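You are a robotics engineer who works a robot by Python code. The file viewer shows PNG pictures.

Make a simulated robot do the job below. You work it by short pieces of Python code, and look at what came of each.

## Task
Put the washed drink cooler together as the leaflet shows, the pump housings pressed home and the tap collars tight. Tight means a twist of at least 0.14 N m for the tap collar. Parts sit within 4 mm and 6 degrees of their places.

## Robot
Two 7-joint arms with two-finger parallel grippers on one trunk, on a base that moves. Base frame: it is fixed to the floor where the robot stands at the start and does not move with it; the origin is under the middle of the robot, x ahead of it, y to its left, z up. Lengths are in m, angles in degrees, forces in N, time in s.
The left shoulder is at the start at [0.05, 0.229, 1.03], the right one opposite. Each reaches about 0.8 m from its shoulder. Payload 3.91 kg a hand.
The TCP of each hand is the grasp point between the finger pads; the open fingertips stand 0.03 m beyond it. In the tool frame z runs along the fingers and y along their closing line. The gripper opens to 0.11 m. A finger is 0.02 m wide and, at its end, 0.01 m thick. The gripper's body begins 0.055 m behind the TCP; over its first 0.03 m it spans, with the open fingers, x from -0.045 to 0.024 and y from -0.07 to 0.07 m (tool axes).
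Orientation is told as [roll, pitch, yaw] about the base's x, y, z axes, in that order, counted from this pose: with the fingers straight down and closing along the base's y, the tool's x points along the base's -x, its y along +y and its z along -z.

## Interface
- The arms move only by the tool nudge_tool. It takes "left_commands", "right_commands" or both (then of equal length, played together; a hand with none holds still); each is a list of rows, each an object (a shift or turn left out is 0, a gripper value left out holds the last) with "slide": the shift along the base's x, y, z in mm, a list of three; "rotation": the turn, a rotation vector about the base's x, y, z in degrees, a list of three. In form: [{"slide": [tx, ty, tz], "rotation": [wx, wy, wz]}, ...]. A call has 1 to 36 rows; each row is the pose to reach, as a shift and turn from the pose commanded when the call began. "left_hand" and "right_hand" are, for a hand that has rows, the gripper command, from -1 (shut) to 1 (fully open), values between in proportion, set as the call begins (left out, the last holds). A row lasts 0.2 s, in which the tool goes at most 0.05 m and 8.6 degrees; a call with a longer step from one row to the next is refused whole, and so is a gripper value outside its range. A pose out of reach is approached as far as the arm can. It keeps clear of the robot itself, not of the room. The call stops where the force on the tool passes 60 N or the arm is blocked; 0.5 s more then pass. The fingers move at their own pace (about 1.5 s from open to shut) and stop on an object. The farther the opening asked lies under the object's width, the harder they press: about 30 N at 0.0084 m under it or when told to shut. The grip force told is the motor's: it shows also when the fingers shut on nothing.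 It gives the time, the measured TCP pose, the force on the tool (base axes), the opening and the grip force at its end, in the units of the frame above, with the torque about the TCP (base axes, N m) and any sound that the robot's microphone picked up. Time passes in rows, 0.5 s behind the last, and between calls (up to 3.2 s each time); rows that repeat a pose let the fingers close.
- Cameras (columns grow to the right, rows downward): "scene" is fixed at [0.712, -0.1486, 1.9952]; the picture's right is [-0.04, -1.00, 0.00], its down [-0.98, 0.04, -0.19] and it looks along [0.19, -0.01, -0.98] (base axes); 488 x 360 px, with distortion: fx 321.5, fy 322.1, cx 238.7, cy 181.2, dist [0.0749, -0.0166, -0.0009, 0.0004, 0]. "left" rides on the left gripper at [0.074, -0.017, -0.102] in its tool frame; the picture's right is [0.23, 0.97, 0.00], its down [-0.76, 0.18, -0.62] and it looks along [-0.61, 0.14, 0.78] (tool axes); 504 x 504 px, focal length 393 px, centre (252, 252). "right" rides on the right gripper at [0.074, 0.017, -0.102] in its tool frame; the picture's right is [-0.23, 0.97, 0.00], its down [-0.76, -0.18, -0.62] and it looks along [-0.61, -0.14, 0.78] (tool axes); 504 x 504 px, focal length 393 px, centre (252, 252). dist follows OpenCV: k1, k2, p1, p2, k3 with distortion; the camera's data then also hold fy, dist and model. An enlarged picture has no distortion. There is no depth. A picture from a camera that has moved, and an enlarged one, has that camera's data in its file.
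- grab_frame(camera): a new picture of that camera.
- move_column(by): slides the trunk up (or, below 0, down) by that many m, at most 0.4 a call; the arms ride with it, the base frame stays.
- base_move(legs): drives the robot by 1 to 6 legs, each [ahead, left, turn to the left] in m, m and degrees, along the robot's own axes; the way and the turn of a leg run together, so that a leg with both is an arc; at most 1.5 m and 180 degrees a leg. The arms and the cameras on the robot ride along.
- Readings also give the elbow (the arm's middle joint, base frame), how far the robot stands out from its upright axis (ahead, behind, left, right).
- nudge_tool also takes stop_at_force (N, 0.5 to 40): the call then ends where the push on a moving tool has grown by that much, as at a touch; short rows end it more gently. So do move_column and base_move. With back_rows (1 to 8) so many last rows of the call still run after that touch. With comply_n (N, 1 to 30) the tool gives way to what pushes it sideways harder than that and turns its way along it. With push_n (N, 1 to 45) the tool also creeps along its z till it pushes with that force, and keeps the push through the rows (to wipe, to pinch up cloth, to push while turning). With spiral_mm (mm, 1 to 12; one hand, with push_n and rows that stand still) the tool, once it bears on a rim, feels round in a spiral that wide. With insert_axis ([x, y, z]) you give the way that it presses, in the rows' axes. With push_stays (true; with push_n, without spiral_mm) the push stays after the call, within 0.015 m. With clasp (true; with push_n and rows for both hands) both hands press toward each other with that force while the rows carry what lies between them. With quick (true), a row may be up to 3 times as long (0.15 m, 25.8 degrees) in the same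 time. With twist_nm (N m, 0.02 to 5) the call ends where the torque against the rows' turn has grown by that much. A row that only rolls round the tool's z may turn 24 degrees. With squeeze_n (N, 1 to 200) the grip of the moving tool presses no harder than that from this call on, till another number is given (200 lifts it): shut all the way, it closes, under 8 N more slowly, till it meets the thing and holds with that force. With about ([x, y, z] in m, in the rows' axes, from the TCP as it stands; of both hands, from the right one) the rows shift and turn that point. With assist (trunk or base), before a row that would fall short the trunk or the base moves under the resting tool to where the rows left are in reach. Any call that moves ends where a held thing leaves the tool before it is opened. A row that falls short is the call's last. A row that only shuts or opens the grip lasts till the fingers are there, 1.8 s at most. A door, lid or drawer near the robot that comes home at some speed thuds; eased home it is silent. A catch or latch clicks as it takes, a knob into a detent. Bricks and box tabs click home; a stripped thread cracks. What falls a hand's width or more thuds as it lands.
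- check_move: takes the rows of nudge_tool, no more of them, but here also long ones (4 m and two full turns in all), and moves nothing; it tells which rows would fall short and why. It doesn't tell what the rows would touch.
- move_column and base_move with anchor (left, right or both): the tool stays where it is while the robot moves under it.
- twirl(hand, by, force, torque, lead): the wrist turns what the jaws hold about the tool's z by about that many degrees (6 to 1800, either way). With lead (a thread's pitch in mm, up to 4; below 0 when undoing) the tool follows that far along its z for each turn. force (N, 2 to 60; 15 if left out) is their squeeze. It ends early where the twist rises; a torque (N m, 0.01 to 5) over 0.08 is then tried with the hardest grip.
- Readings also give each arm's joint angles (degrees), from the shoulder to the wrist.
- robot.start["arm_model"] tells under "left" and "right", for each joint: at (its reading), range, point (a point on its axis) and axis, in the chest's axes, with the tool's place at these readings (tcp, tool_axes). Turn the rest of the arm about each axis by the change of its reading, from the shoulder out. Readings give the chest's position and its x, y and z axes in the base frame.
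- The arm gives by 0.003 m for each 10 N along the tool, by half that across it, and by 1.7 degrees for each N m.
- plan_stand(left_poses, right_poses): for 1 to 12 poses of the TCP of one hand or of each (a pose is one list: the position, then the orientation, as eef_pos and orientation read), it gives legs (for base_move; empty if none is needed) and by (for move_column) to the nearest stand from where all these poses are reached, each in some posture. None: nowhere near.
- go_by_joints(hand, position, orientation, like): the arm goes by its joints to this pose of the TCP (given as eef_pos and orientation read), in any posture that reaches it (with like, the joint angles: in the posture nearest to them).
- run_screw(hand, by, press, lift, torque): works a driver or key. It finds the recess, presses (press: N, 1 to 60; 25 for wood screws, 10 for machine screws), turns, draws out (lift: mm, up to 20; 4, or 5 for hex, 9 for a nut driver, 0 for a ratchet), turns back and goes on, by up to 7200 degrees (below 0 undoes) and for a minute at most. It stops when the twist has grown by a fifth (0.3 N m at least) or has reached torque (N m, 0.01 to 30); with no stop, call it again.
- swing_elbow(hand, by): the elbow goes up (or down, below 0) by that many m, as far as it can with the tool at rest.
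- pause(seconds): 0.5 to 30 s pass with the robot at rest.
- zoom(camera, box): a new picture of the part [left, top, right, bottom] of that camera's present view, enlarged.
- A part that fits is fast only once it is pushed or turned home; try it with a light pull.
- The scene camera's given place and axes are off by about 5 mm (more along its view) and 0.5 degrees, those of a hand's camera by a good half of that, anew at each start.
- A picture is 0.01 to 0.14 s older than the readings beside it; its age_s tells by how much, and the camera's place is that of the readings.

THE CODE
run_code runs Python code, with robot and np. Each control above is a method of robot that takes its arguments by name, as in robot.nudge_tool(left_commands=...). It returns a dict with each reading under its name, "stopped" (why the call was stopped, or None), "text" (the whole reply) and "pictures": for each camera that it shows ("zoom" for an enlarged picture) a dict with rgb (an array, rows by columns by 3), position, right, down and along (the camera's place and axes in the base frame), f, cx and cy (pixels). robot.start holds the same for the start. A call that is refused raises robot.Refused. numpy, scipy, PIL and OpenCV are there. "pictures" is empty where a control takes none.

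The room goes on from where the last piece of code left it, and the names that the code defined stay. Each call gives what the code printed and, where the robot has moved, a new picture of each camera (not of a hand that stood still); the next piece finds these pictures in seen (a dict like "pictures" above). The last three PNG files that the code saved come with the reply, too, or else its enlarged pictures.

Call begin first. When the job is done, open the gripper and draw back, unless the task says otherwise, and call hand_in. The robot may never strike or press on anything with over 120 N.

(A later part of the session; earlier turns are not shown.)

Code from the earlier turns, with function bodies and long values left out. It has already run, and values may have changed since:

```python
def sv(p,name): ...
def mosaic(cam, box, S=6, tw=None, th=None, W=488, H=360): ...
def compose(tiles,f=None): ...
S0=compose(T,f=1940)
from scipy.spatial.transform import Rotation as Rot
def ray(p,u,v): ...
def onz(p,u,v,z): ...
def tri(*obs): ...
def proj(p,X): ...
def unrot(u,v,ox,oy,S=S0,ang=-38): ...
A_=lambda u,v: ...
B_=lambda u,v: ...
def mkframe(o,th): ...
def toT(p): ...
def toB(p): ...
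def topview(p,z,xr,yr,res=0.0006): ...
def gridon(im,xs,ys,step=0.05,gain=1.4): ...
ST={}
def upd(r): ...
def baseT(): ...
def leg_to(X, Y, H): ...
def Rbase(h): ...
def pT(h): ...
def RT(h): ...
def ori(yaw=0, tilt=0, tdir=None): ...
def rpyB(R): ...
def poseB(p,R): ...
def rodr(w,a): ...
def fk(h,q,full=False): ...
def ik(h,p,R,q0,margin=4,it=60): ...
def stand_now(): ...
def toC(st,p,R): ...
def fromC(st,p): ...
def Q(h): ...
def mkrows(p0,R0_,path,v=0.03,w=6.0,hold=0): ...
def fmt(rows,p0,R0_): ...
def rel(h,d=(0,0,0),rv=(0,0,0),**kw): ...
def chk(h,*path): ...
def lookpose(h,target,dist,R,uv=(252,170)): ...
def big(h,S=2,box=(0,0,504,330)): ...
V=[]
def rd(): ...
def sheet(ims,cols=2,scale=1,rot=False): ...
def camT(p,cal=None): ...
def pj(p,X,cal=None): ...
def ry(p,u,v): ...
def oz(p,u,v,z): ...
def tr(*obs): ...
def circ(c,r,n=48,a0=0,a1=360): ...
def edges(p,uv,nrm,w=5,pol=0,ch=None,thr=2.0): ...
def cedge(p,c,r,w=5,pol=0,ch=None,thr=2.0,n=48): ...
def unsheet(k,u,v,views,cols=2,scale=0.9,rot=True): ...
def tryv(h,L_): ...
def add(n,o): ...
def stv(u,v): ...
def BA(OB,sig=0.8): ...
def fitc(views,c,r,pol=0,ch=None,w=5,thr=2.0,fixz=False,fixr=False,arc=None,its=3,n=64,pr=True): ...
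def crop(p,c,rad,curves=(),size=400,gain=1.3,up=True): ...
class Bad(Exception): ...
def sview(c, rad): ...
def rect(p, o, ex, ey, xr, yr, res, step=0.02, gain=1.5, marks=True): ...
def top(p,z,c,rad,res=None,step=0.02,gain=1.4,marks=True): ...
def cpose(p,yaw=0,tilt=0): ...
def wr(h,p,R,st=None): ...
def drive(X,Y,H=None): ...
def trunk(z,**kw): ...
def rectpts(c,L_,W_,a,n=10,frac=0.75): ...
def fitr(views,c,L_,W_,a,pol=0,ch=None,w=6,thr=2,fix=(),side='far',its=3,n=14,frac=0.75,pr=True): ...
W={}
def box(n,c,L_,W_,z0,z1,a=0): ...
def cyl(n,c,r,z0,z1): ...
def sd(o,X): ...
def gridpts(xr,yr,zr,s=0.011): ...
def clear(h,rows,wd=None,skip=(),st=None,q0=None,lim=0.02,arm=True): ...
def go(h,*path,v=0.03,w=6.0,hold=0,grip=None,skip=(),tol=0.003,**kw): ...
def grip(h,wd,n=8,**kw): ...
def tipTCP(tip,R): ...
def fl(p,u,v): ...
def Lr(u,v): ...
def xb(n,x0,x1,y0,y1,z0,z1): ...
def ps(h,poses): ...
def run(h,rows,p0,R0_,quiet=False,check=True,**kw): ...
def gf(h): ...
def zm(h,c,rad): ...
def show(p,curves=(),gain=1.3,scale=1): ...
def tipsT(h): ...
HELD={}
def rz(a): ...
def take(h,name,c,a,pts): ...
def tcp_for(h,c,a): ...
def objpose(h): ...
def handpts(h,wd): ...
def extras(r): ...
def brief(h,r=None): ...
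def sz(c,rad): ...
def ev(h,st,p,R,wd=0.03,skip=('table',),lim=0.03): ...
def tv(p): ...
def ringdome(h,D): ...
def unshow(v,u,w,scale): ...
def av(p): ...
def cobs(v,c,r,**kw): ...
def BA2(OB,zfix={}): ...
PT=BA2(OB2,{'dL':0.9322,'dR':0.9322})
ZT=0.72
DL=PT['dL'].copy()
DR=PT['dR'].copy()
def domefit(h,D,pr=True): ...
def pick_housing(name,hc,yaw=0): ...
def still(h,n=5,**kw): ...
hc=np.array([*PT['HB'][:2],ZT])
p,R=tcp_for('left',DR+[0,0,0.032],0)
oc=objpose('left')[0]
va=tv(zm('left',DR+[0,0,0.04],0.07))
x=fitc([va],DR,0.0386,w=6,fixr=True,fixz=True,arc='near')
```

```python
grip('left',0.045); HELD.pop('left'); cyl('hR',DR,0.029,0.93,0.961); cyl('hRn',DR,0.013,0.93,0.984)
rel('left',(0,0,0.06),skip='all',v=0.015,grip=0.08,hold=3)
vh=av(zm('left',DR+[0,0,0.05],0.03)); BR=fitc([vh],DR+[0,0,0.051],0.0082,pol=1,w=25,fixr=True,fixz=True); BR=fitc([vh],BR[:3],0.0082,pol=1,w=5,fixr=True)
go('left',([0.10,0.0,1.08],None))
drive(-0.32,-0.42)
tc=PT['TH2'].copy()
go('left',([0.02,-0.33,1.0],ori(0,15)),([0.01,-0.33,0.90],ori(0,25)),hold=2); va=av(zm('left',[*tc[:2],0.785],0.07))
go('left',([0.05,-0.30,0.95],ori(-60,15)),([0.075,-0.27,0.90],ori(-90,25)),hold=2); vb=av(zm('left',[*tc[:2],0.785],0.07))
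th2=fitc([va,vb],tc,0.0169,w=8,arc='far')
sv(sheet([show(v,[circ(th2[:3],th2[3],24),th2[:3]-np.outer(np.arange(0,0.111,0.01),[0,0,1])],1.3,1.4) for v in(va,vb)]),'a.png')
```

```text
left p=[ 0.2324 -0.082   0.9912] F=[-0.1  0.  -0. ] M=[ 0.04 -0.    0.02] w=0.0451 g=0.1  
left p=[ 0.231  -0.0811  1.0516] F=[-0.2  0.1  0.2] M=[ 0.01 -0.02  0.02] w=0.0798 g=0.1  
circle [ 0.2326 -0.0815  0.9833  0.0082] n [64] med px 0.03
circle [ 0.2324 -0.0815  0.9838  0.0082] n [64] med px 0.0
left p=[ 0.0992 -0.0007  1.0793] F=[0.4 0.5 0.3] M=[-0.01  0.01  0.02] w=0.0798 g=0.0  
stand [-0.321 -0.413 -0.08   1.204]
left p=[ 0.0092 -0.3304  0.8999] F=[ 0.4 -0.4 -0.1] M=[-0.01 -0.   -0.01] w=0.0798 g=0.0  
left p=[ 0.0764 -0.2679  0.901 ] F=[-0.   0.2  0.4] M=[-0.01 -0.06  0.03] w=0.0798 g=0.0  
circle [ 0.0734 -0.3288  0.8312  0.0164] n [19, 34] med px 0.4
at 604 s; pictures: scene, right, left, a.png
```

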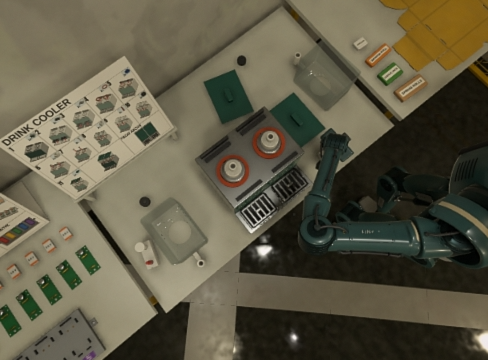

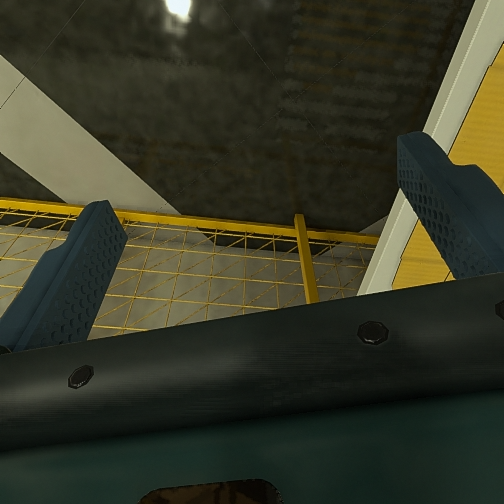

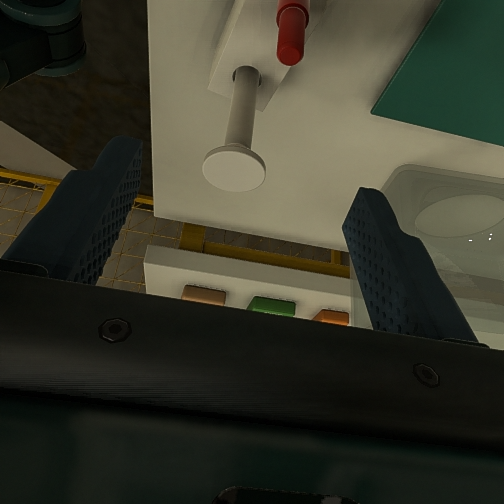

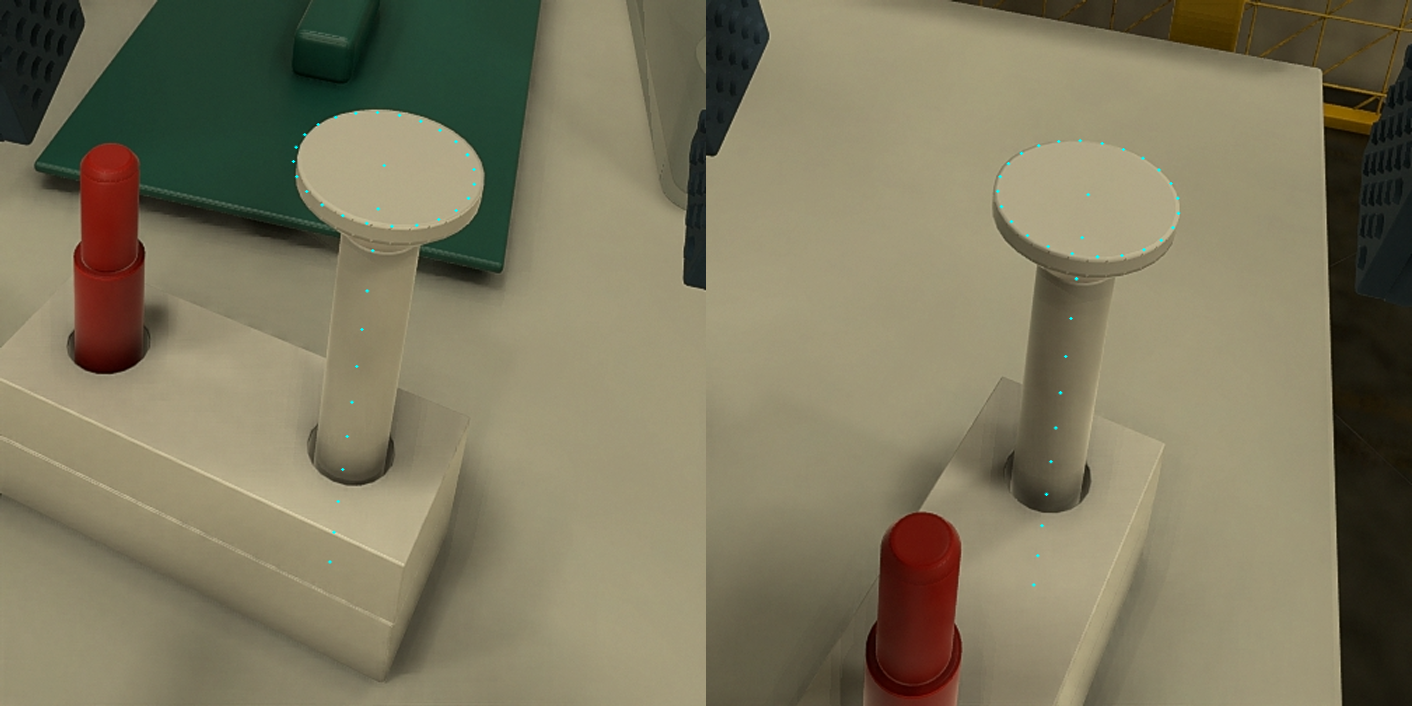

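```python
def pick_tube(name,tc,yaw=0):
    R=ori(yaw,0); go('left',([*tc[:2],0.90],R),hold=2,grip=0.052)
    va=tv(zm('left',tc,0.03)); t=fitc([va],tc,0.0166,w=25,fixz=True,fixr=True); t=fitc([va],t[:3],0.0166,w=6,fixz=True,arc='far')
    assert abs(t[3]-0.0166)<0.0008 and np.hypot(*(t[:2]-tc[:2]))<0.004
    r=go('left',([*t[:2],0.845],R),v=0.006,stop_at_force=3,skip=(name,),hold=1); assert not r['stopped']
    grip('left',0,squeeze_n=25)
    HELD['left']=dict(n=name,c=np.array([0,0,0.845-0.831]),R=R.T@rz(yaw),pts=np.concatenate([circ([0,0,-z],0.0073,8) for z in np.arange(0,0.106,0.015)])); W.pop(name)
    r=rel('left',(0,0,0.045),skip='all',v=0.004,stop_at_force=4,hold=1); assert not r['stopped']
go('left',([0.07,-0.30,0.95],ori(-50,0)),([0.07,-0.32,0.95],ori(0,0)))
pick_tube('tube2',np.array([0.0734,-0.3288,0.831]))
go('left',(pT('left')+[0,0,0.1],None),skip=('stand2','table','red2'),hold=3)
oc=objpose('left')[0]; va=tv(zm('left',oc-[0,0,0.05],0.045))
sv(show(va,[circ(oc,0.0166,24),oc-np.outer(np.arange(0,0.111,0.01),[0,0,1]),circ(oc-[0,0,0.1],0.0073,16)],1.3,1.5),'a.png')
```

```text
left p=[ 0.0681 -0.3197  0.9495] F=[ 0.8 -0.2  0.5] M=[0.03 0.   0.01] w=0.0798 g=0.0  
left p=[ 0.0733 -0.328   0.8996] F=[ 0.4 -0.5 -0.7] M=[0.01 0.   0.  ] w=0.0518 g=0.0  
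circle [ 0.0715 -0.3272  0.831   0.0169] n [55] med px 0.35
circle [ 0.0716 -0.3271  0.831   0.0169] n [29] med px 0.29
left p=[ 0.0717 -0.3295  0.8453] F=[1.  0.3 0. ] M=[0.   0.02 0.05] w=0.0518 g=0.1  
left p=[ 0.0716 -0.3293  0.8462] F=[-0.2 -0.1 -0. ] M=[0.02 0.04 0.02] w=0.0322 g=23.3  
left p=[ 0.0731 -0.3288  0.8904] F=[0.2 0.5 0.2] M=[ 0.04 -0.02 -0.04] w=0.0322 g=22.9  
left p=[ 0.0716 -0.3278  0.991 ] F=[-0.3  0.3  0. ] M=[-0.01 -0.01 -0.02] w=0.0322 g=22.9
at 618 s; pictures: scene, left, a.png
```

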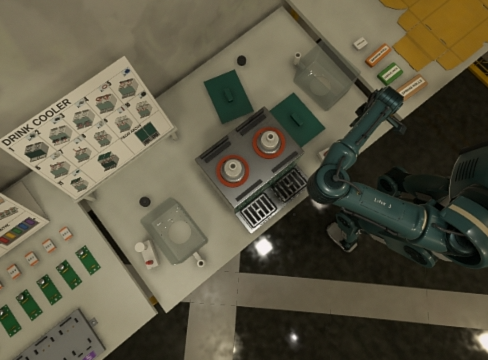

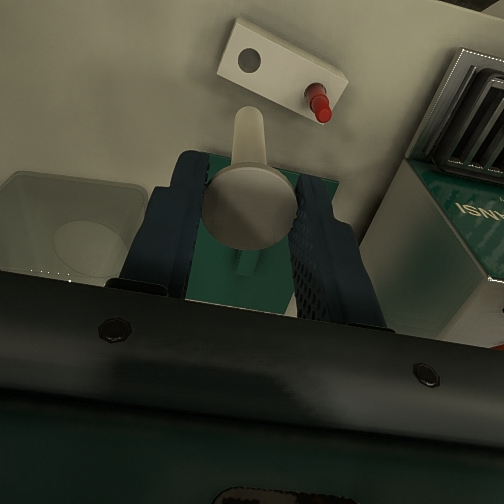

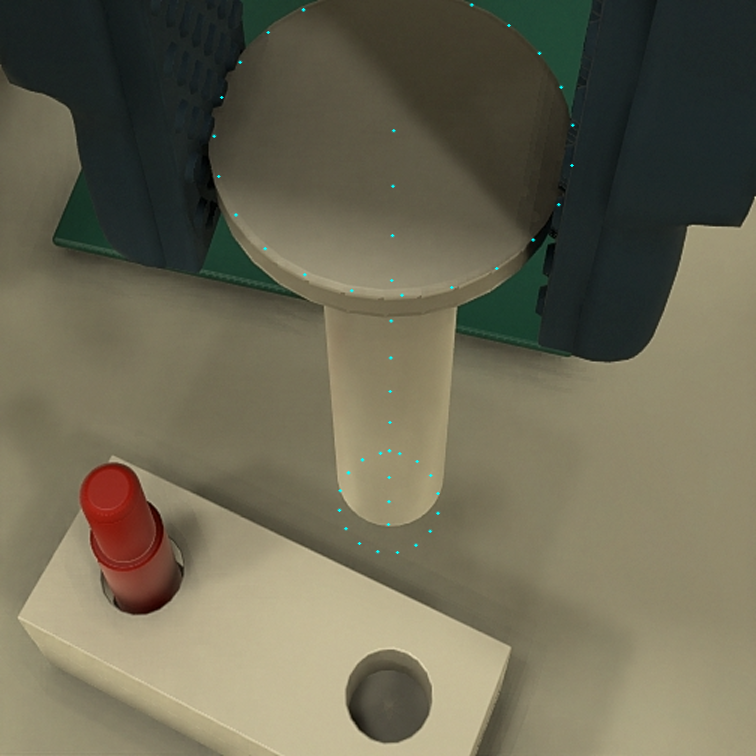

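```python
HELD['left']['pts']=np.concatenate([circ([0,0,-z],0.0073,8) for z in np.linspace(0,0.09,7)])
go('left',([0.08,-0.25,1.10],None))
trunk(1.25); drive(-0.32,-0.25)
def tube_hover(B):
    p,R=tcp_for('left',B[:3]+[0,0,0.09+0.035],0); print(p,wr('left',p,R))
    go('left',([p[0],p[1],1.14],R),(p,R),hold=3)
    oc=objpose('left')[0]; va=tv(zm('left',B[:3]+[0,0,0.02],0.03))
    b=fitc([va],B[:3],0.0082,pol=1,w=14,fixr=True,fixz=True,arc='near'); e=fitc([va],oc-[0,0,0.087],0.0073,w=14,fixr=True,fixz=True,arc='near'); print(oc)
    sv(show(va,[circ(b[:3],0.0082,24),oc-np.outer(np.arange(0,0.091,0.01),[0,0,1]),circ(e[:3],0.0073,16)],1.3,1.2),'a.png'); return b,e,oc
b,e,oc=tube_hover(BR)
```

```text
left p=[ 0.0811 -0.2518  1.0988] F=[0.1 0.1 0.5] M=[ 0.04 -0.01  0.03] w=0.0322 g=23.2  
chest 1.2495
stand [-0.317 -0.254  0.02   1.25 ]
[ 0.2324 -0.0815  1.1228] (0.507, 0.063)
left p=[ 0.232  -0.0797  1.1221] F=[-0.  0. -0.] M=[-0.   -0.02  0.01] w=0.0322 g=22.9  
circle [ 0.2317 -0.0797  0.9838  0.0082] n [34] med px 0.02
circle [ 0.2316 -0.0798  1.0211  0.0073] n [32] med px 0.2
[ 0.232  -0.0797  1.1081]
at 625 s; pictures: scene, right, left, a.png
```

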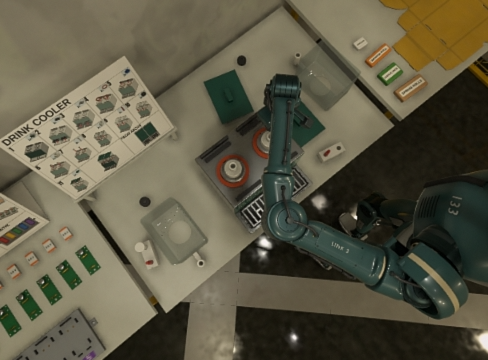

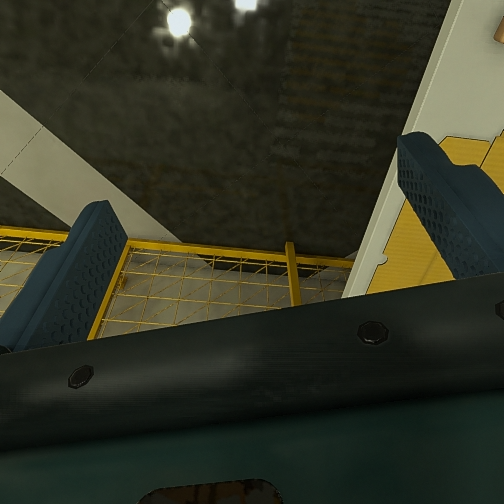

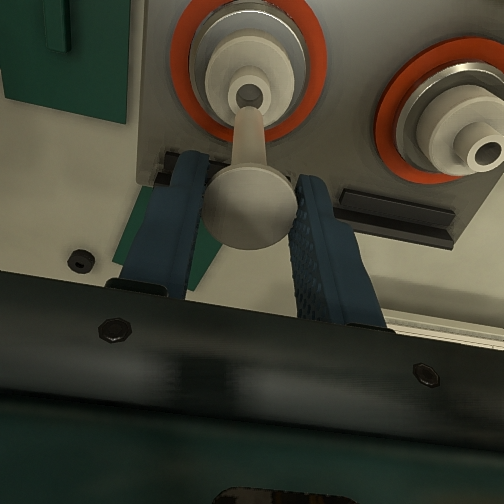

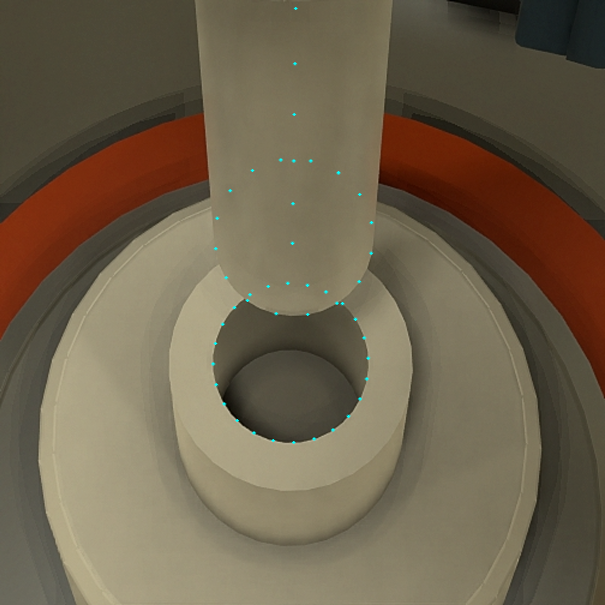

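```python
rel('left',(0,0,-0.025),v=0.006,skip='all',quiet=True)
r=rel('left',(0,0,-0.04),v=0.002,stop_at_force=2.5,skip='all'); oc=objpose('left')[0]; print(oc,'end z',oc[2]-0.089)
va=tv(zm('left',BR[:3]+[0,0,0.02],0.04)); sv(show(va,[oc-np.outer(np.arange(0,0.091,0.01),[0,0,1])],gain=1.3),'a.png')
```

```text
left p=[ 0.2325 -0.0805  1.0672] F=[ 0.3 -0.2  1.1] M=[-0.01 -0.01 -0.01] w=0.0322 g=23.2 STOP stopped in row 18 (left hand): the force on the tool changed by as much as was asked 
[ 0.2325 -0.0804  1.0532] end z 0.9642000213232138
at 630 s; pictures: scene, left, a.png
```

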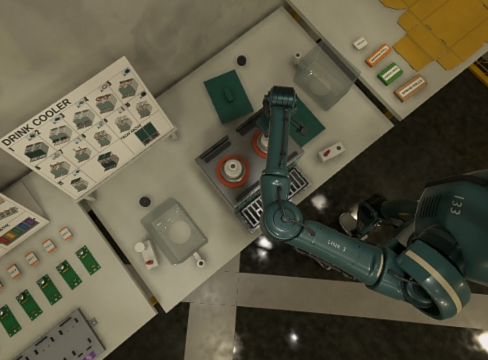

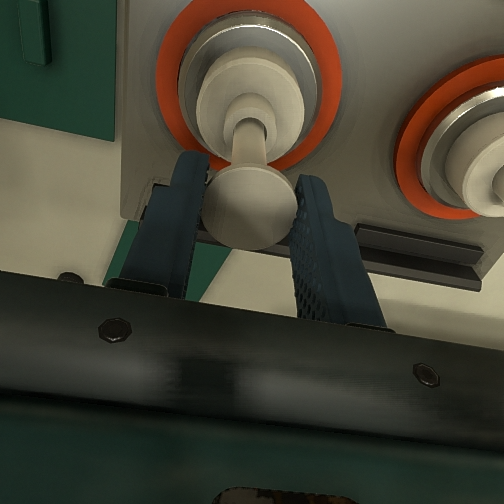

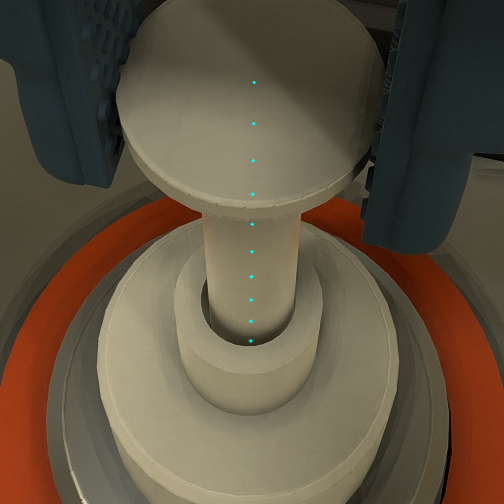

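```python
rel('left',(0,0,-0.003),v=0.001,skip='all',hold=2); rel('left',(0,0,0.003),v=0.001,skip='all',hold=1)
grip('left',0.055); HELD.pop('left'); cyl('tubeR',BR,0.017,0.98,1.054)
rel('left',(0,0,0.05),skip='all',v=0.012,hold=2)
va=tv(zm('left',[*BR[:2],1.05],0.04)); t=fitc([va],[*BR[:2],1.0535],0.0169,w=25,fixz=True,fixr=True); t=fitc([va],t[:3],0.0169,w=5,fixr=True,arc='far'); print(BR)
sv(show(va,[circ(t[:3],t[3],24),circ(BR[:3],0.013,24)],gain=1.3),'a.png')
```

```text
left p=[ 0.2324 -0.0805  1.0671] F=[-0.4  0.3  5.6] M=[0.04 0.04 0.01] w=0.0322 g=22.7  
left p=[ 0.2325 -0.0805  1.0672] F=[ 1.  -0.6  1.1] M=[ 0.04  0.01 -0.01] w=0.0322 g=22.7  
left p=[ 0.2324 -0.0804  1.0672] F=[-0.1  0.  -0. ] M=[-0.01 -0.02 -0.01] w=0.0553 g=0.0  
left p=[ 0.2328 -0.0811  1.1163] F=[ 0.2  0.6 -0.2] M=[-0.01 -0.02 -0.03] w=0.0553 g=0.0  
circle [ 0.2326 -0.0815  1.0535  0.0168] n [61] med px 0.24
circle [ 0.2333 -0.0813  1.0519  0.0169] n [34] med px 0.25
[ 0.2324 -0.0815  0.9838  0.0082]
at 636 s; pictures: scene, left, a.png
```

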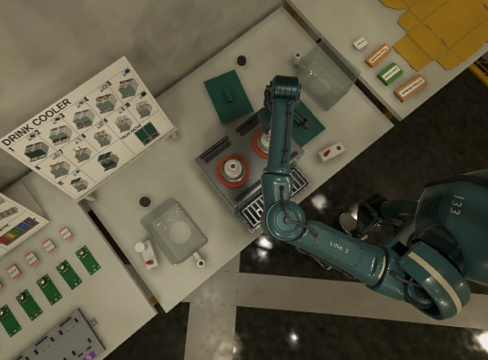

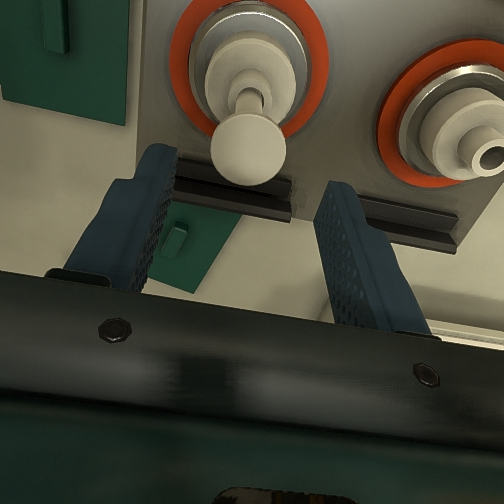

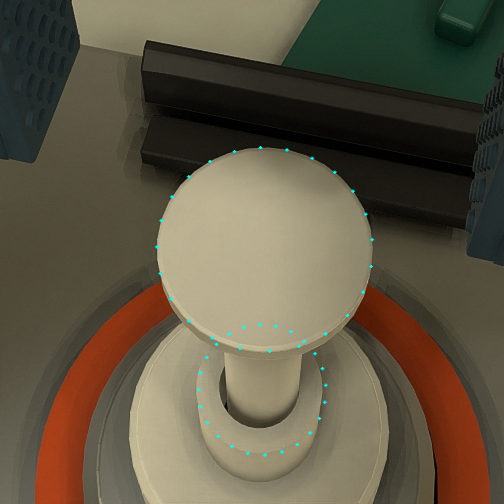

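```python
def body_clear(stands):
    st0=stand_now(); out={}
    for h in('left','right'):
        pc,Rc=toC(st0,pT(h),RT(h)); pts=fk(h,Q(h),True)[2]; t=np.linspace(0,1,8)[:,None]
        parts={k:(pc+x@Rc.T,r) for k,(x,r) in handpts(h,ST[h+'_gripper_width']).items()}
        parts['fore']=(pts[3]*(1-t)+pts[5]*t,np.linspace(0.055,0.038,8)); parts['upper']=(pts[1]*(1-t)+pts[3]*t,np.linspace(0.085,0.06,8))
        for st in stands:
            for k,(X,r) in parts.items():
                Xw=fromC(st,X)
                for n,o in W.items():
                    d=float((sd(o,Xw)-r).min())
                    if d<0.025 and d<out.get((h,k,n),9): out[(h,k,n)]=round(d,3)
    return out
_drive=drive; _trunk=trunk
def drive(X,Y,H=None):
    s=np.array(stand_now()); a=s.copy(); a[2]=s[2] if H is None else H; b=a.copy(); b[:2]=X,Y
    n1=int(abs(a[2]-s[2])/3)+1; n2=int(np.linalg.norm(b-a)/0.025)+1
    c=body_clear([s+(a-s)*t for t in np.linspace(0,1,n1+1)]+[a+(b-a)*t for t in np.linspace(0,1,n2+1)])
    if c: print('near',c)
    if any(d<0.015 for d in c.values()): raise Bad('base clearance')
    _drive(X,Y,H)
def trunk(z,**kw):
    s=np.array(stand_now()); c=body_clear([np.r_[s[:3],zz] for zz in np.linspace(s[3],z,6)])
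    if c: print('near',c)
    if any(d<0.015 for d in c.values()): raise Bad('trunk clearance')
    _trunk(z,**kw)
go('left',([0.12,-0.05,1.13],None))
drive(-0.30,0.22)
go('left',([0.2,0.49,1.10],ori(0,0)))
pick_tube('tube1',np.array([0.2378,0.4975,0.831]))
HELD['left']['pts']=np.concatenate([circ([0,0,-z],0.0073,8) for z in np.linspace(0,0.09,7)])
go('left',(pT('left')+[0,0,0.23],None),([0.15,0.40,1.13],None),skip=('stand1','table'))
drive(-0.32,-0.08)
BL=np.array([0.2318,0.0795,0.9838]); b,e,oc=tube_hover(BL)
```

```text
left p=[ 0.1186 -0.0499  1.1304] F=[ 0.   0.4 -0.8] M=[0.01 0.01 0.  ] w=0.0553 g=0.1  
stand [-0.301  0.225  0.02   1.255]
left p=[0.2002 0.4875 1.1004] F=[ 0.5  0.5 -0.6] M=[-0.02  0.    0.01] w=0.0553 g=0.1  
left p=[0.2359 0.4988 0.8998] F=[ 0.6 -0.4 -0.8] M=[-0.01  0.02  0.  ] w=0.0522 g=0.1  
circle [0.2372 0.4986 0.831  0.0169] n [60] med px 0.32
circle [0.2373 0.4987 0.831  0.0168] n [33] med px 0.11
left p=[0.2392 0.498  0.845 ] F=[0.  0.  0.6] M=[ 0.   -0.01  0.01] w=0.0522 g=0.1  
left p=[0.2389 0.4989 0.8446] F=[-0.1 -0.1 -0.1] M=[-0.03  0.01  0.03] w=0.0322 g=23.6  
left p=[0.2379 0.4991 0.8904] F=[ 0.3  0.3 -0.5] M=[-0.   -0.02 -0.02] w=0.0322 g=23.7  
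left p=[0.15   0.3994 1.1303] F=[ 0.8 -0.1 -0.3] M=[-0.02  0.04 -0.03] w=0.0322 g=23.6  
stand [-0.325 -0.08   0.32   1.25 ]
[0.2318 0.0795 1.1228] (0.517, 0.063)
left p=[0.232  0.0793 1.1231] F=[-0.2  0.3 -0.2] M=[-0.01 -0.    0.  ] w=0.0322 g=23.7  
circle [0.2323 0.0802 0.9838 0.0082] n [34] med px 0.03
circle [0.2306 0.0792 1.0221 0.0073] n [31] med px 0.24
[0.232  0.0793 1.1091]
at 661 s; pictures: scene, right, left, a.png
```

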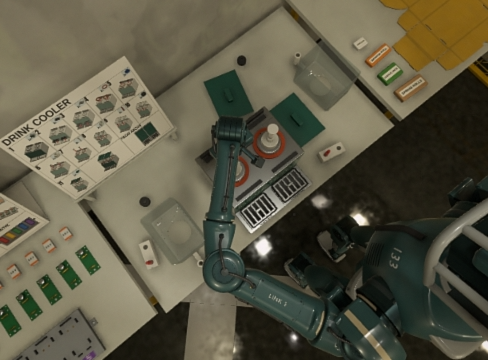

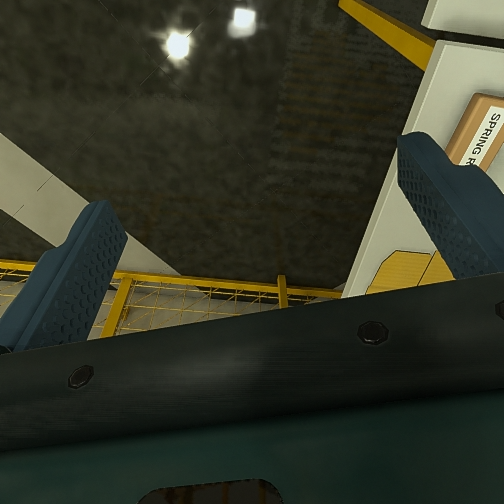

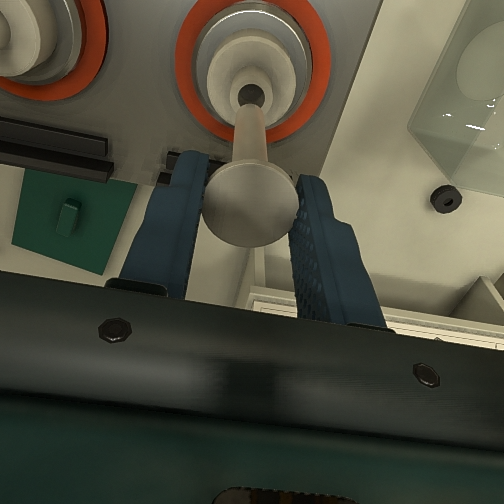

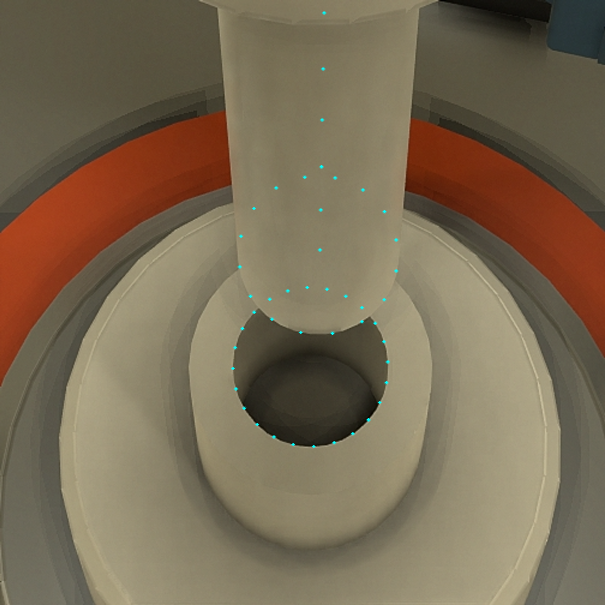

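```python
d=b[:3]-e[:3]; rel('left',(d[0],d[1],-0.025),v=0.006,skip='all',quiet=True)
r=rel('left',(0,0,-0.04),v=0.002,stop_at_force=2.5,skip='all'); oc=objpose('left')[0]; print(oc,'end z',oc[2]-0.089)
assert oc[2]<1.056
rel('left',(0,0,-0.003),v=0.001,skip='all',hold=2); rel('left',(0,0,0.003),v=0.001,skip='all',hold=1)
grip('left',0.055); HELD.pop('left'); BL=np.array([0.232,0.0797,0.9838]); cyl('tubeL',BL,0.017,0.98,1.054)
rel('left',(0,0,0.05),skip='all',v=0.012,hold=2)
va=tv(zm('left',[*BL[:2],1.05],0.04)); t=fitc([va],[*BL[:2],1.0535],0.0169,w=25,fixz=True,fixr=True); t=fitc([va],t[:3],0.0169,w=5,fixr=True,arc='far')
sv(show(va,[circ(t[:3],t[3],24),circ(BL[:3],0.013,24)],gain=1.3),'a.png')
```

```text
left p=[0.2328 0.0787 1.0663] F=[-0.3  0.3  0.7] M=[0.04 0.01 0.  ] w=0.0322 g=23.8 STOP stopped in row 18 (left hand): the force on the tool changed by as much as was asked 
[0.2328 0.0787 1.0523] end z 0.9633000213232141
left p=[0.2326 0.0787 1.0663] F=[-0.5  0.5  5. ] M=[0.03 0.03 0.01] w=0.0322 g=23.7  
left p=[0.2327 0.0787 1.0663] F=[ 0.3 -0.2  1.8] M=[ 0.01 -0.02  0.02] w=0.0322 g=23.4  
left p=[0.2327 0.0787 1.0663] F=[0.1 0.1 0.1] M=[-0.01  0.01 -0.03] w=0.0554 g=0.0  
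left p=[0.2336 0.0791 1.1159] F=[-0.1  0.6  0.3] M=[ 0.05  0.01 -0.05] w=0.0554 g=0.1  
circle [0.2319 0.0789 1.0535 0.0168] n [61] med px 0.22
circle [0.2329 0.0791 1.0515 0.0169] n [34] med px 0.02
at 672 s; pictures: scene, left, a.png
```

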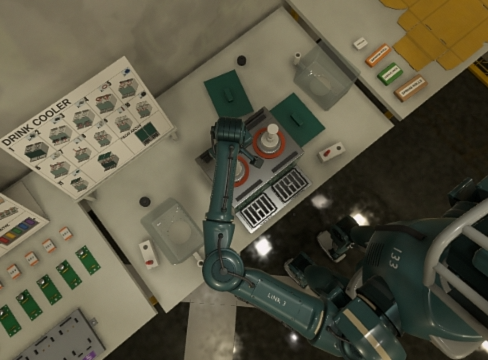

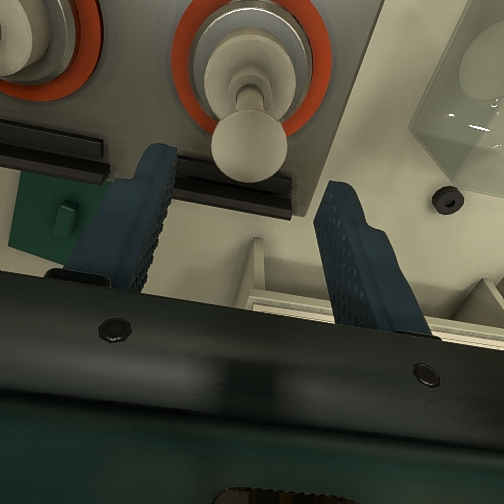

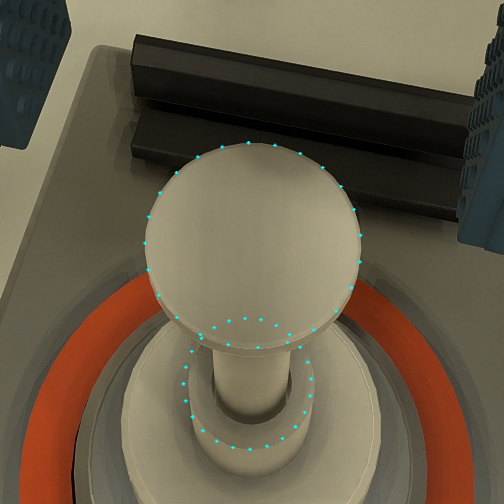

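```python
go('left',([0.14,0.16,1.13],None),grip=0.04)
drive(-0.30,0.18)
R=ori(0,10); go('left',([0.16,0.40,1.08],R),([0.16,0.40,0.96],R),hold=3)
vb1=av(big('left',2))
bh1=fitc([vb1]+[av(v) for v in V],[0.208,0.369,0.722],0.0436,w=6,thr=1)
b1=fitr([vb1]+[av(v) for v in V]+[S0],[0.208,0.3687,0.868],0.2,0.14,0,w=8,thr=0.8,side='far',its=3,pol=1)
sv(show(vb1,[rectpts(b1[:3],b1[3],b1[4],b1[5])[0],circ(bh1[:3],bh1[3])],1.4),'a.png')
```

```text
left p=[0.1417 0.1606 1.1297] F=[ 0.1 -0.5 -0.1] M=[0.01 0.01 0.  ] w=0.0405 g=0.1  
stand [-0.296  0.176 -0.08   1.251]
left p=[0.1619 0.4007 0.959 ] F=[-0.2  0.3 -0.5] M=[0.02 0.02 0.  ] w=0.0405 g=0.0  
circle [0.2076 0.3695 0.7209 0.0438] n [52, 61, 64, 64, 64, 64, 63] med px 0.52
rect [0.208  0.3696 0.8671 0.2012 0.1403 0.0189] [31, 8, 10, 29, 45, 15, 33, 25] 0.6
at 679 s; pictures: scene, right, left, a.png
```

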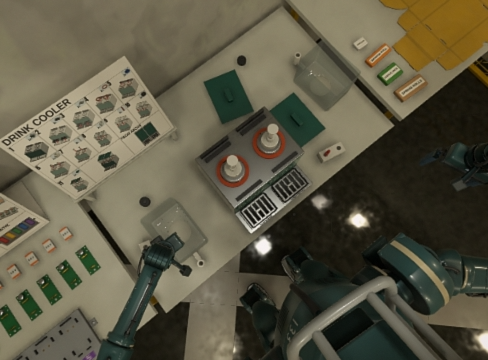

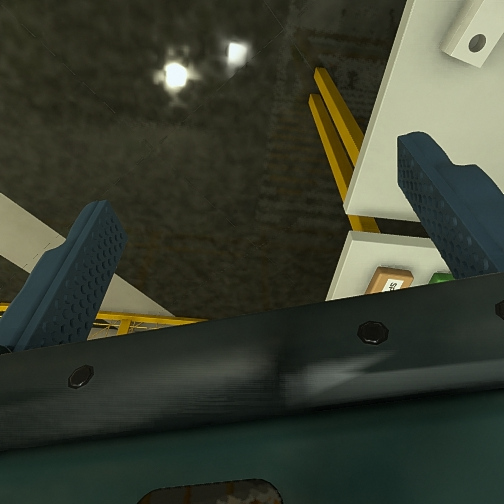

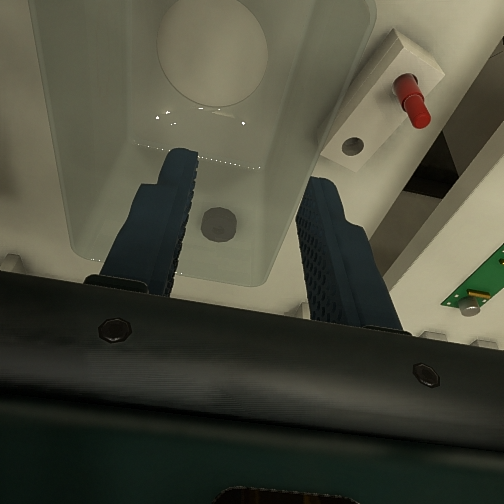

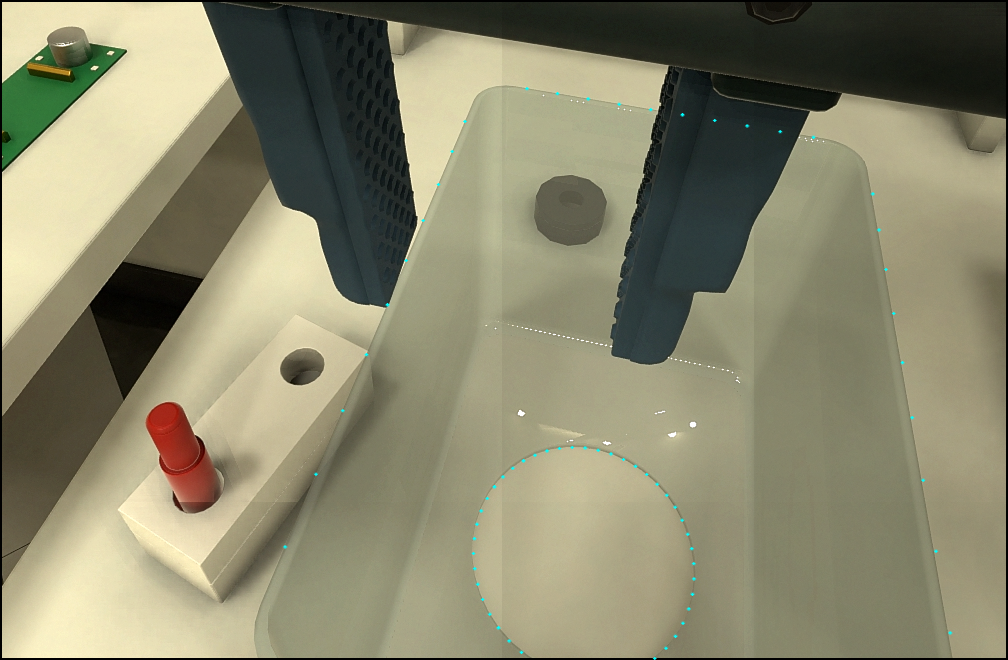

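```python
bc=np.array([0.2078,0.3695,ZT]); R=ori(0,10); g=bc+[-0.010,0.068,0.118]
go('left',(g+[0,0,0.08],R),hold=1)
r=go('left',(g,R),v=0.005,stop_at_force=3,skip=('bowl1',),hold=1); assert not r['stopped']
grip('left',0,squeeze_n=200)
def bowlpts():
    a=[]
    for z in(0,0.05,0.1,0.147):
        a.append(rectpts([0,0,z],0.2,0.14,0,9,1.0)[0])
    a.append(circ([0,0,0],0.0438,24)); a.append(circ([0,0,0],0.06,16)); a+= [circ([-0.148,0,z],0.014,8) for z in(0,0.03,0.06)]; a.append(np.array([[-0.12,0,0.005]]))
    return np.concatenate(a)
HELD['left']=dict(n='bowl1',c=R.T@(bc-g),R=R.T,pts=bowlpts()); W.pop('bowl1'); W.pop('tap1')
rel('left',(0,0,0.025),skip='all',v=0.005,hold=5)
oc,Ro=objpose('left'); print(oc,Rot.from_matrix(Ro).as_rotvec(degrees=True))
va=tv(big('left',2))
def objT(h,X): oc,Ro=objpose(h); return oc+np.array(X)@Ro.T
x=fitc([va],oc+[0,0,0.001],0.0438,w=12,thr=1,fixr=True)
sv(show(va,[objT('left',rectpts([0,0,0.147],0.2012,0.1403,0)[0]),objT('left',circ([0,0,0.001],0.0438))],1.4,0.8),'a.png')
```

```text
left p=[0.1965 0.4367 0.9185] F=[-0.  -0.2  0.2] M=[-0.02  0.03  0.03] w=0.0405 g=0.0  
left p=[0.1982 0.4371 0.8382] F=[-0.  -1.1  0.2] M=[ 0.01  0.   -0.01] w=0.0405 g=0.0  
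left p=[0.1983 0.4371 0.8382] F=[0.1 0.5 0.1] M=[0.02 0.04 0.06] w=0.003 g=30.2  
left p=[0.1973 0.4376 0.8642] F=[-0.2  0.3 -4.4] M=[ 0.3  -0.02  0.  ] w=0.003 g=30.0  
[0.2069 0.3704 0.7457] [ 0.3939 -0.0013 -0.3105]
circle [0.2068 0.3707 0.7454 0.0438] n [45] med px 0.42
at 688 s; pictures: scene, left, a.png
```

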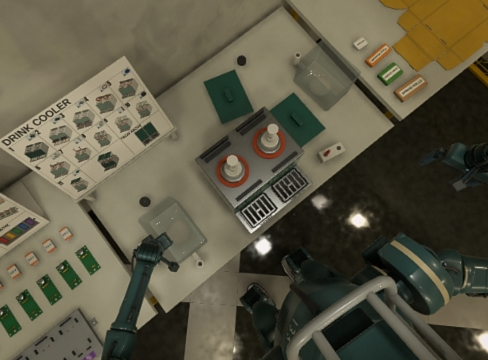

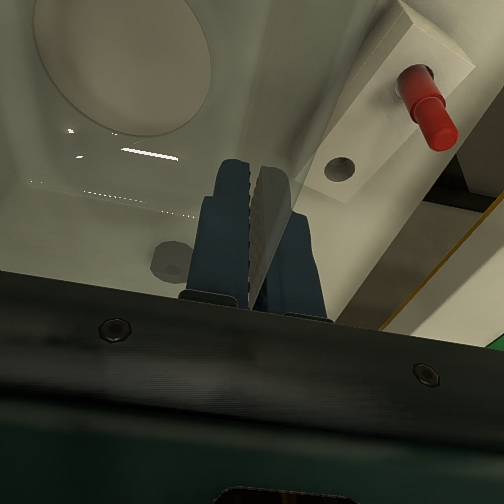

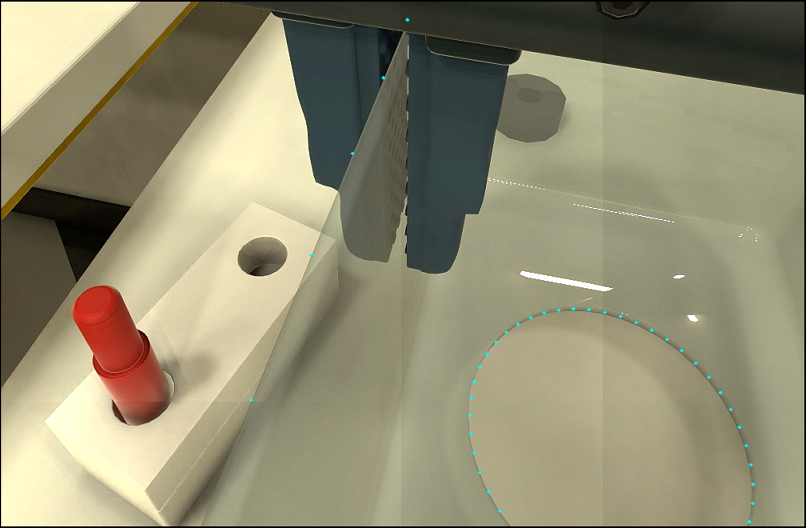

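```python
p,R=tcp_for('left',[0.215,0.3695,0.95],0); go('left',(p,R),v=0.02,skip=('table',))
trunk(1.28)
p,R=tcp_for('left',[0.225,0.42,1.075],0); go('left',(p,R),v=0.02); print(Q('left'),ST['left_elbow'])
drive(-0.29,-0.02)
p,R=tcp_for('left',[DL[0],DL[1],1.075],0); print(wr('left',p,R)); go('left',(p,R),v=0.02,hold=4); print(Q('left'))
oc,Ro=objpose('left'); print(oc,Rot.from_matrix(Ro).as_rotvec(degrees=True))
va=tv(big('left',2)); x=fitc([va],oc+[0,0,0.001],0.0438,w=8,thr=1,fixr=True)
sv(show(va,[objT('left',circ([0,0,0.001],0.0438)),circ([*BL[:2],1.053],0.0169,24)],1.4,0.8),'a.png')
```

```text
left p=[0.2061 0.4372 1.0673] F=[-0.3 -0.4 -4.1] M=[ 0.27  0.05 -0.03] w=0.003 g=30.6  
chest 1.2777
left p=[0.215  0.4871 1.1934] F=[-0.1 -0.8 -3.5] M=[ 0.31 -0.04  0.01] w=0.003 g=30.0  
[101.6  55.7 -87.3  93.3  91.3 -93.8  37.9] [0.391, 0.1514, 1.3198]
stand [-0.288 -0.015 -0.28   1.278]
(0.444, 0.102)
left p=[0.2225 0.1483 1.1942] F=[ 0.3  0.1 -4. ] M=[0.3  0.02 0.  ] w=0.003 g=29.7  
[101.   37.4 -86.7  93.6  91.2 -93.5  56. ]
[0.2324 0.0795 1.0767] [-0.394  -0.0994 -0.2498]
circle [0.2313 0.08   1.0778 0.0438] n [42] med px 0.24
at 700 s; pictures: scene, right, left, a.png
```

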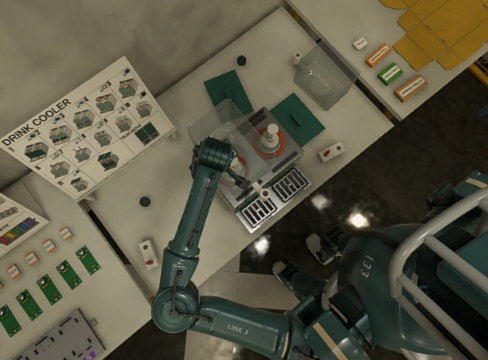

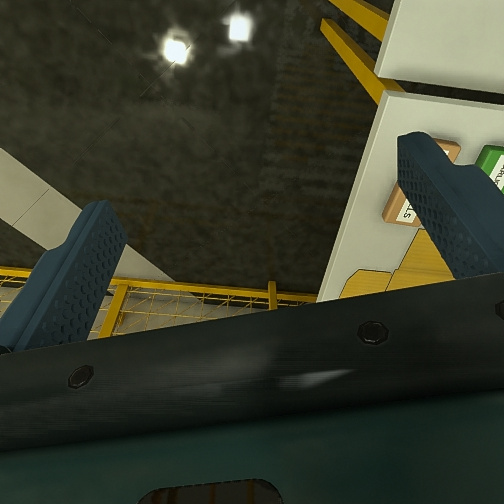

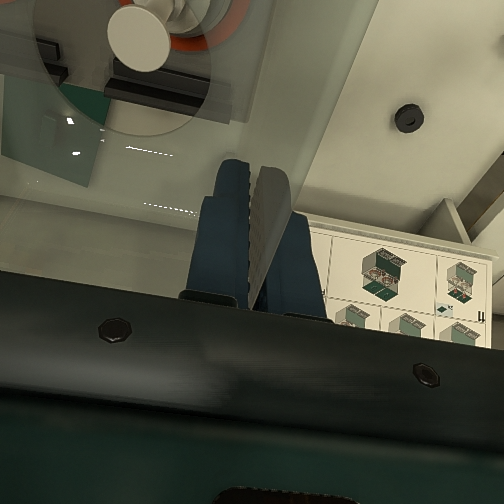

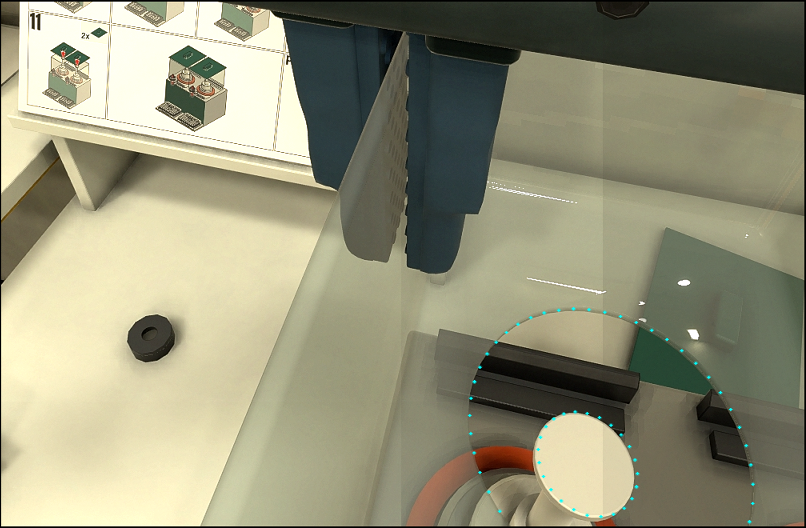

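```python
p,R=tcp_for('left',[DL[0],DL[1],0.944],0); r=go('left',(p,R),v=0.005,hold=3,stop_at_force=3,skip='all')
oc,Ro=objpose('left'); print(oc,Rot.from_matrix(Ro).as_rotvec(degrees=True))
va=tv(zm('left',DL+[0,0,0.01],0.07)); x=fitc([va],oc+[0,0,0.001],0.0438,w=6,thr=1,fixr=True,fixz=True)
sv(show(va,[circ(x[:3],0.0438),circ(DL,0.0386),circ([0.2327,0.0797,0.9167],0.0569),circ([*BL[:2],0.961],0.028)],1.4,1.5),'a.png')
```

```text
left p=[0.2223 0.1458 1.0616] F=[-0.1 -0.1 -4.2] M=[ 0.25  0.02 -0.02] w=0.003 g=30.2  
[0.232  0.078  0.9435] [ 0.0985 -0.0002 -0.2626]
circle [0.2326 0.0779 0.9445 0.0438] n [35] med px 0.98
at 706 s; pictures: scene, left, a.png
```

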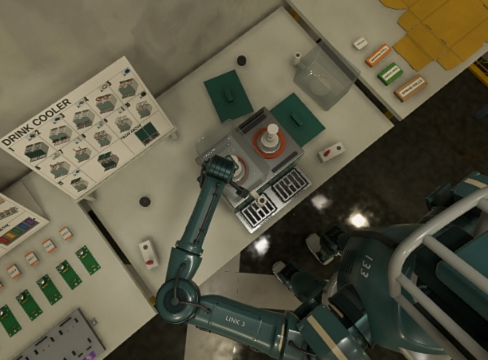

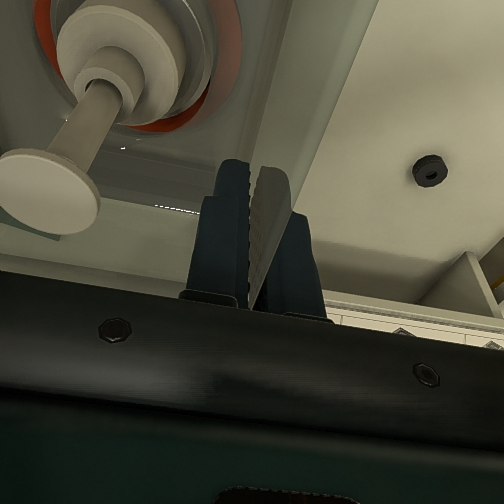

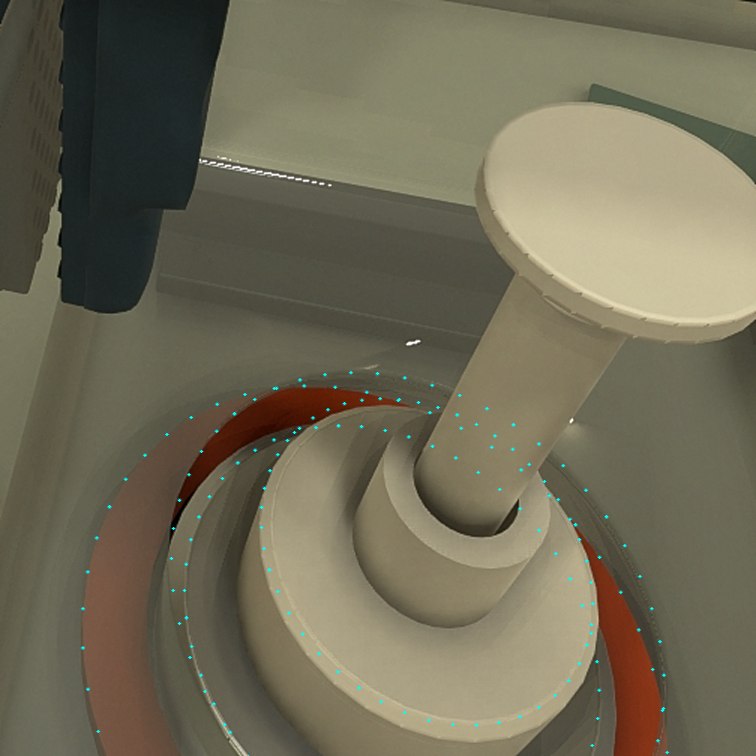

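```python
rel('left',(0.0,0.001,0),skip='all',hold=1,quiet=True)
r=rel('left',(0,0,-0.035),v=0.002,stop_at_force=6,skip='all'); oc,Ro=objpose('left'); print(oc,Rot.from_matrix(Ro).as_rotvec(degrees=True))
still('left',3)
```

```text
left p=[0.2232 0.1463 1.0369] F=[-0.8 -0.4 -2.4] M=[ 0.01 -0.04 -0.02] w=0.003 g=30.2 STOP stopped in row 16 (left hand): the force on the tool changed by as much as was asked 
[0.2333 0.0781 0.919 ] [-0.0985 -0.0001  0.1026]
left p=[0.2215 0.1473 1.0353] F=[ 0.3 -0.2 -2.4] M=[ 0.08 -0.07  0.01] w=0.003 g=29.5
at 711 s; pictures: scene, left
```

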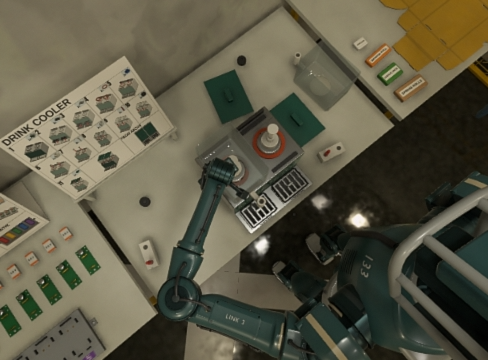

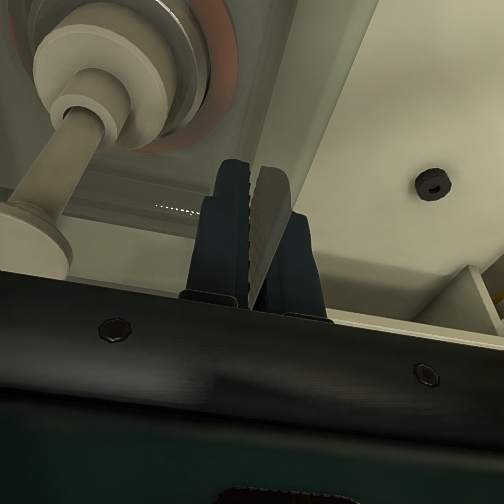

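```python
rel('left',(0,0,-0.0015),v=0.001,skip='all',hold=3)
grip('left',0.03); HELD.pop('left')
def bowl_in_world(s,D):
    for k,(dx,dy,l,w_) in enumerate(((0.098,0,0.005,0.14),(-0.098,0,0.005,0.14),(0,0.068,0.2,0.005),(0,-0.068,0.2,0.005))): box(f'bw{s}{k}',(D[0]+dx,D[1]+dy),l,w_,0.917,1.066)
    cyl('tap'+s,(D[0]-0.148,D[1]),0.014,0.917,0.978)
bowl_in_world('L',DL)
rel('left',(-0.01,0,0.085),skip='all',v=0.012)
go('left',([0.12,0.09,1.17],ori(0,-5)),grip=0.11,hold=3)
va=av(big('left',2)); z=sz([0.2,0.08,1.0],0.15)
sv(show(va,[rectpts([*DL[:2],1.064],0.2012,0.1403,0)[0],circ([DL[0]-0.148,DL[1],0.9763],0.0082,16)],1.4,0.9),'a.png')
```

```text
left p=[0.2216 0.1475 1.0352] F=[-0.4  0.8 -0.3] M=[ 0.05 -0.04 -0.01] w=0.003 g=29.9  
left p=[0.2219 0.1473 1.0336] F=[-0.   0.1 -0.1] M=[-0.01  0.02  0.03] w=0.0299 g=0.0  
left p=[0.213  0.1477 1.1204] F=[ 0.4 -1.4  0.9] M=[-0.01 -0.   -0.02] w=0.0299 g=0.1  
left p=[0.1189 0.0899 1.1695] F=[ 0.1 -0.3 -0.1] M=[ 0.   -0.01 -0.01] w=0.1098 g=0.0
at 718 s; pictures: scene, left, a.png
```

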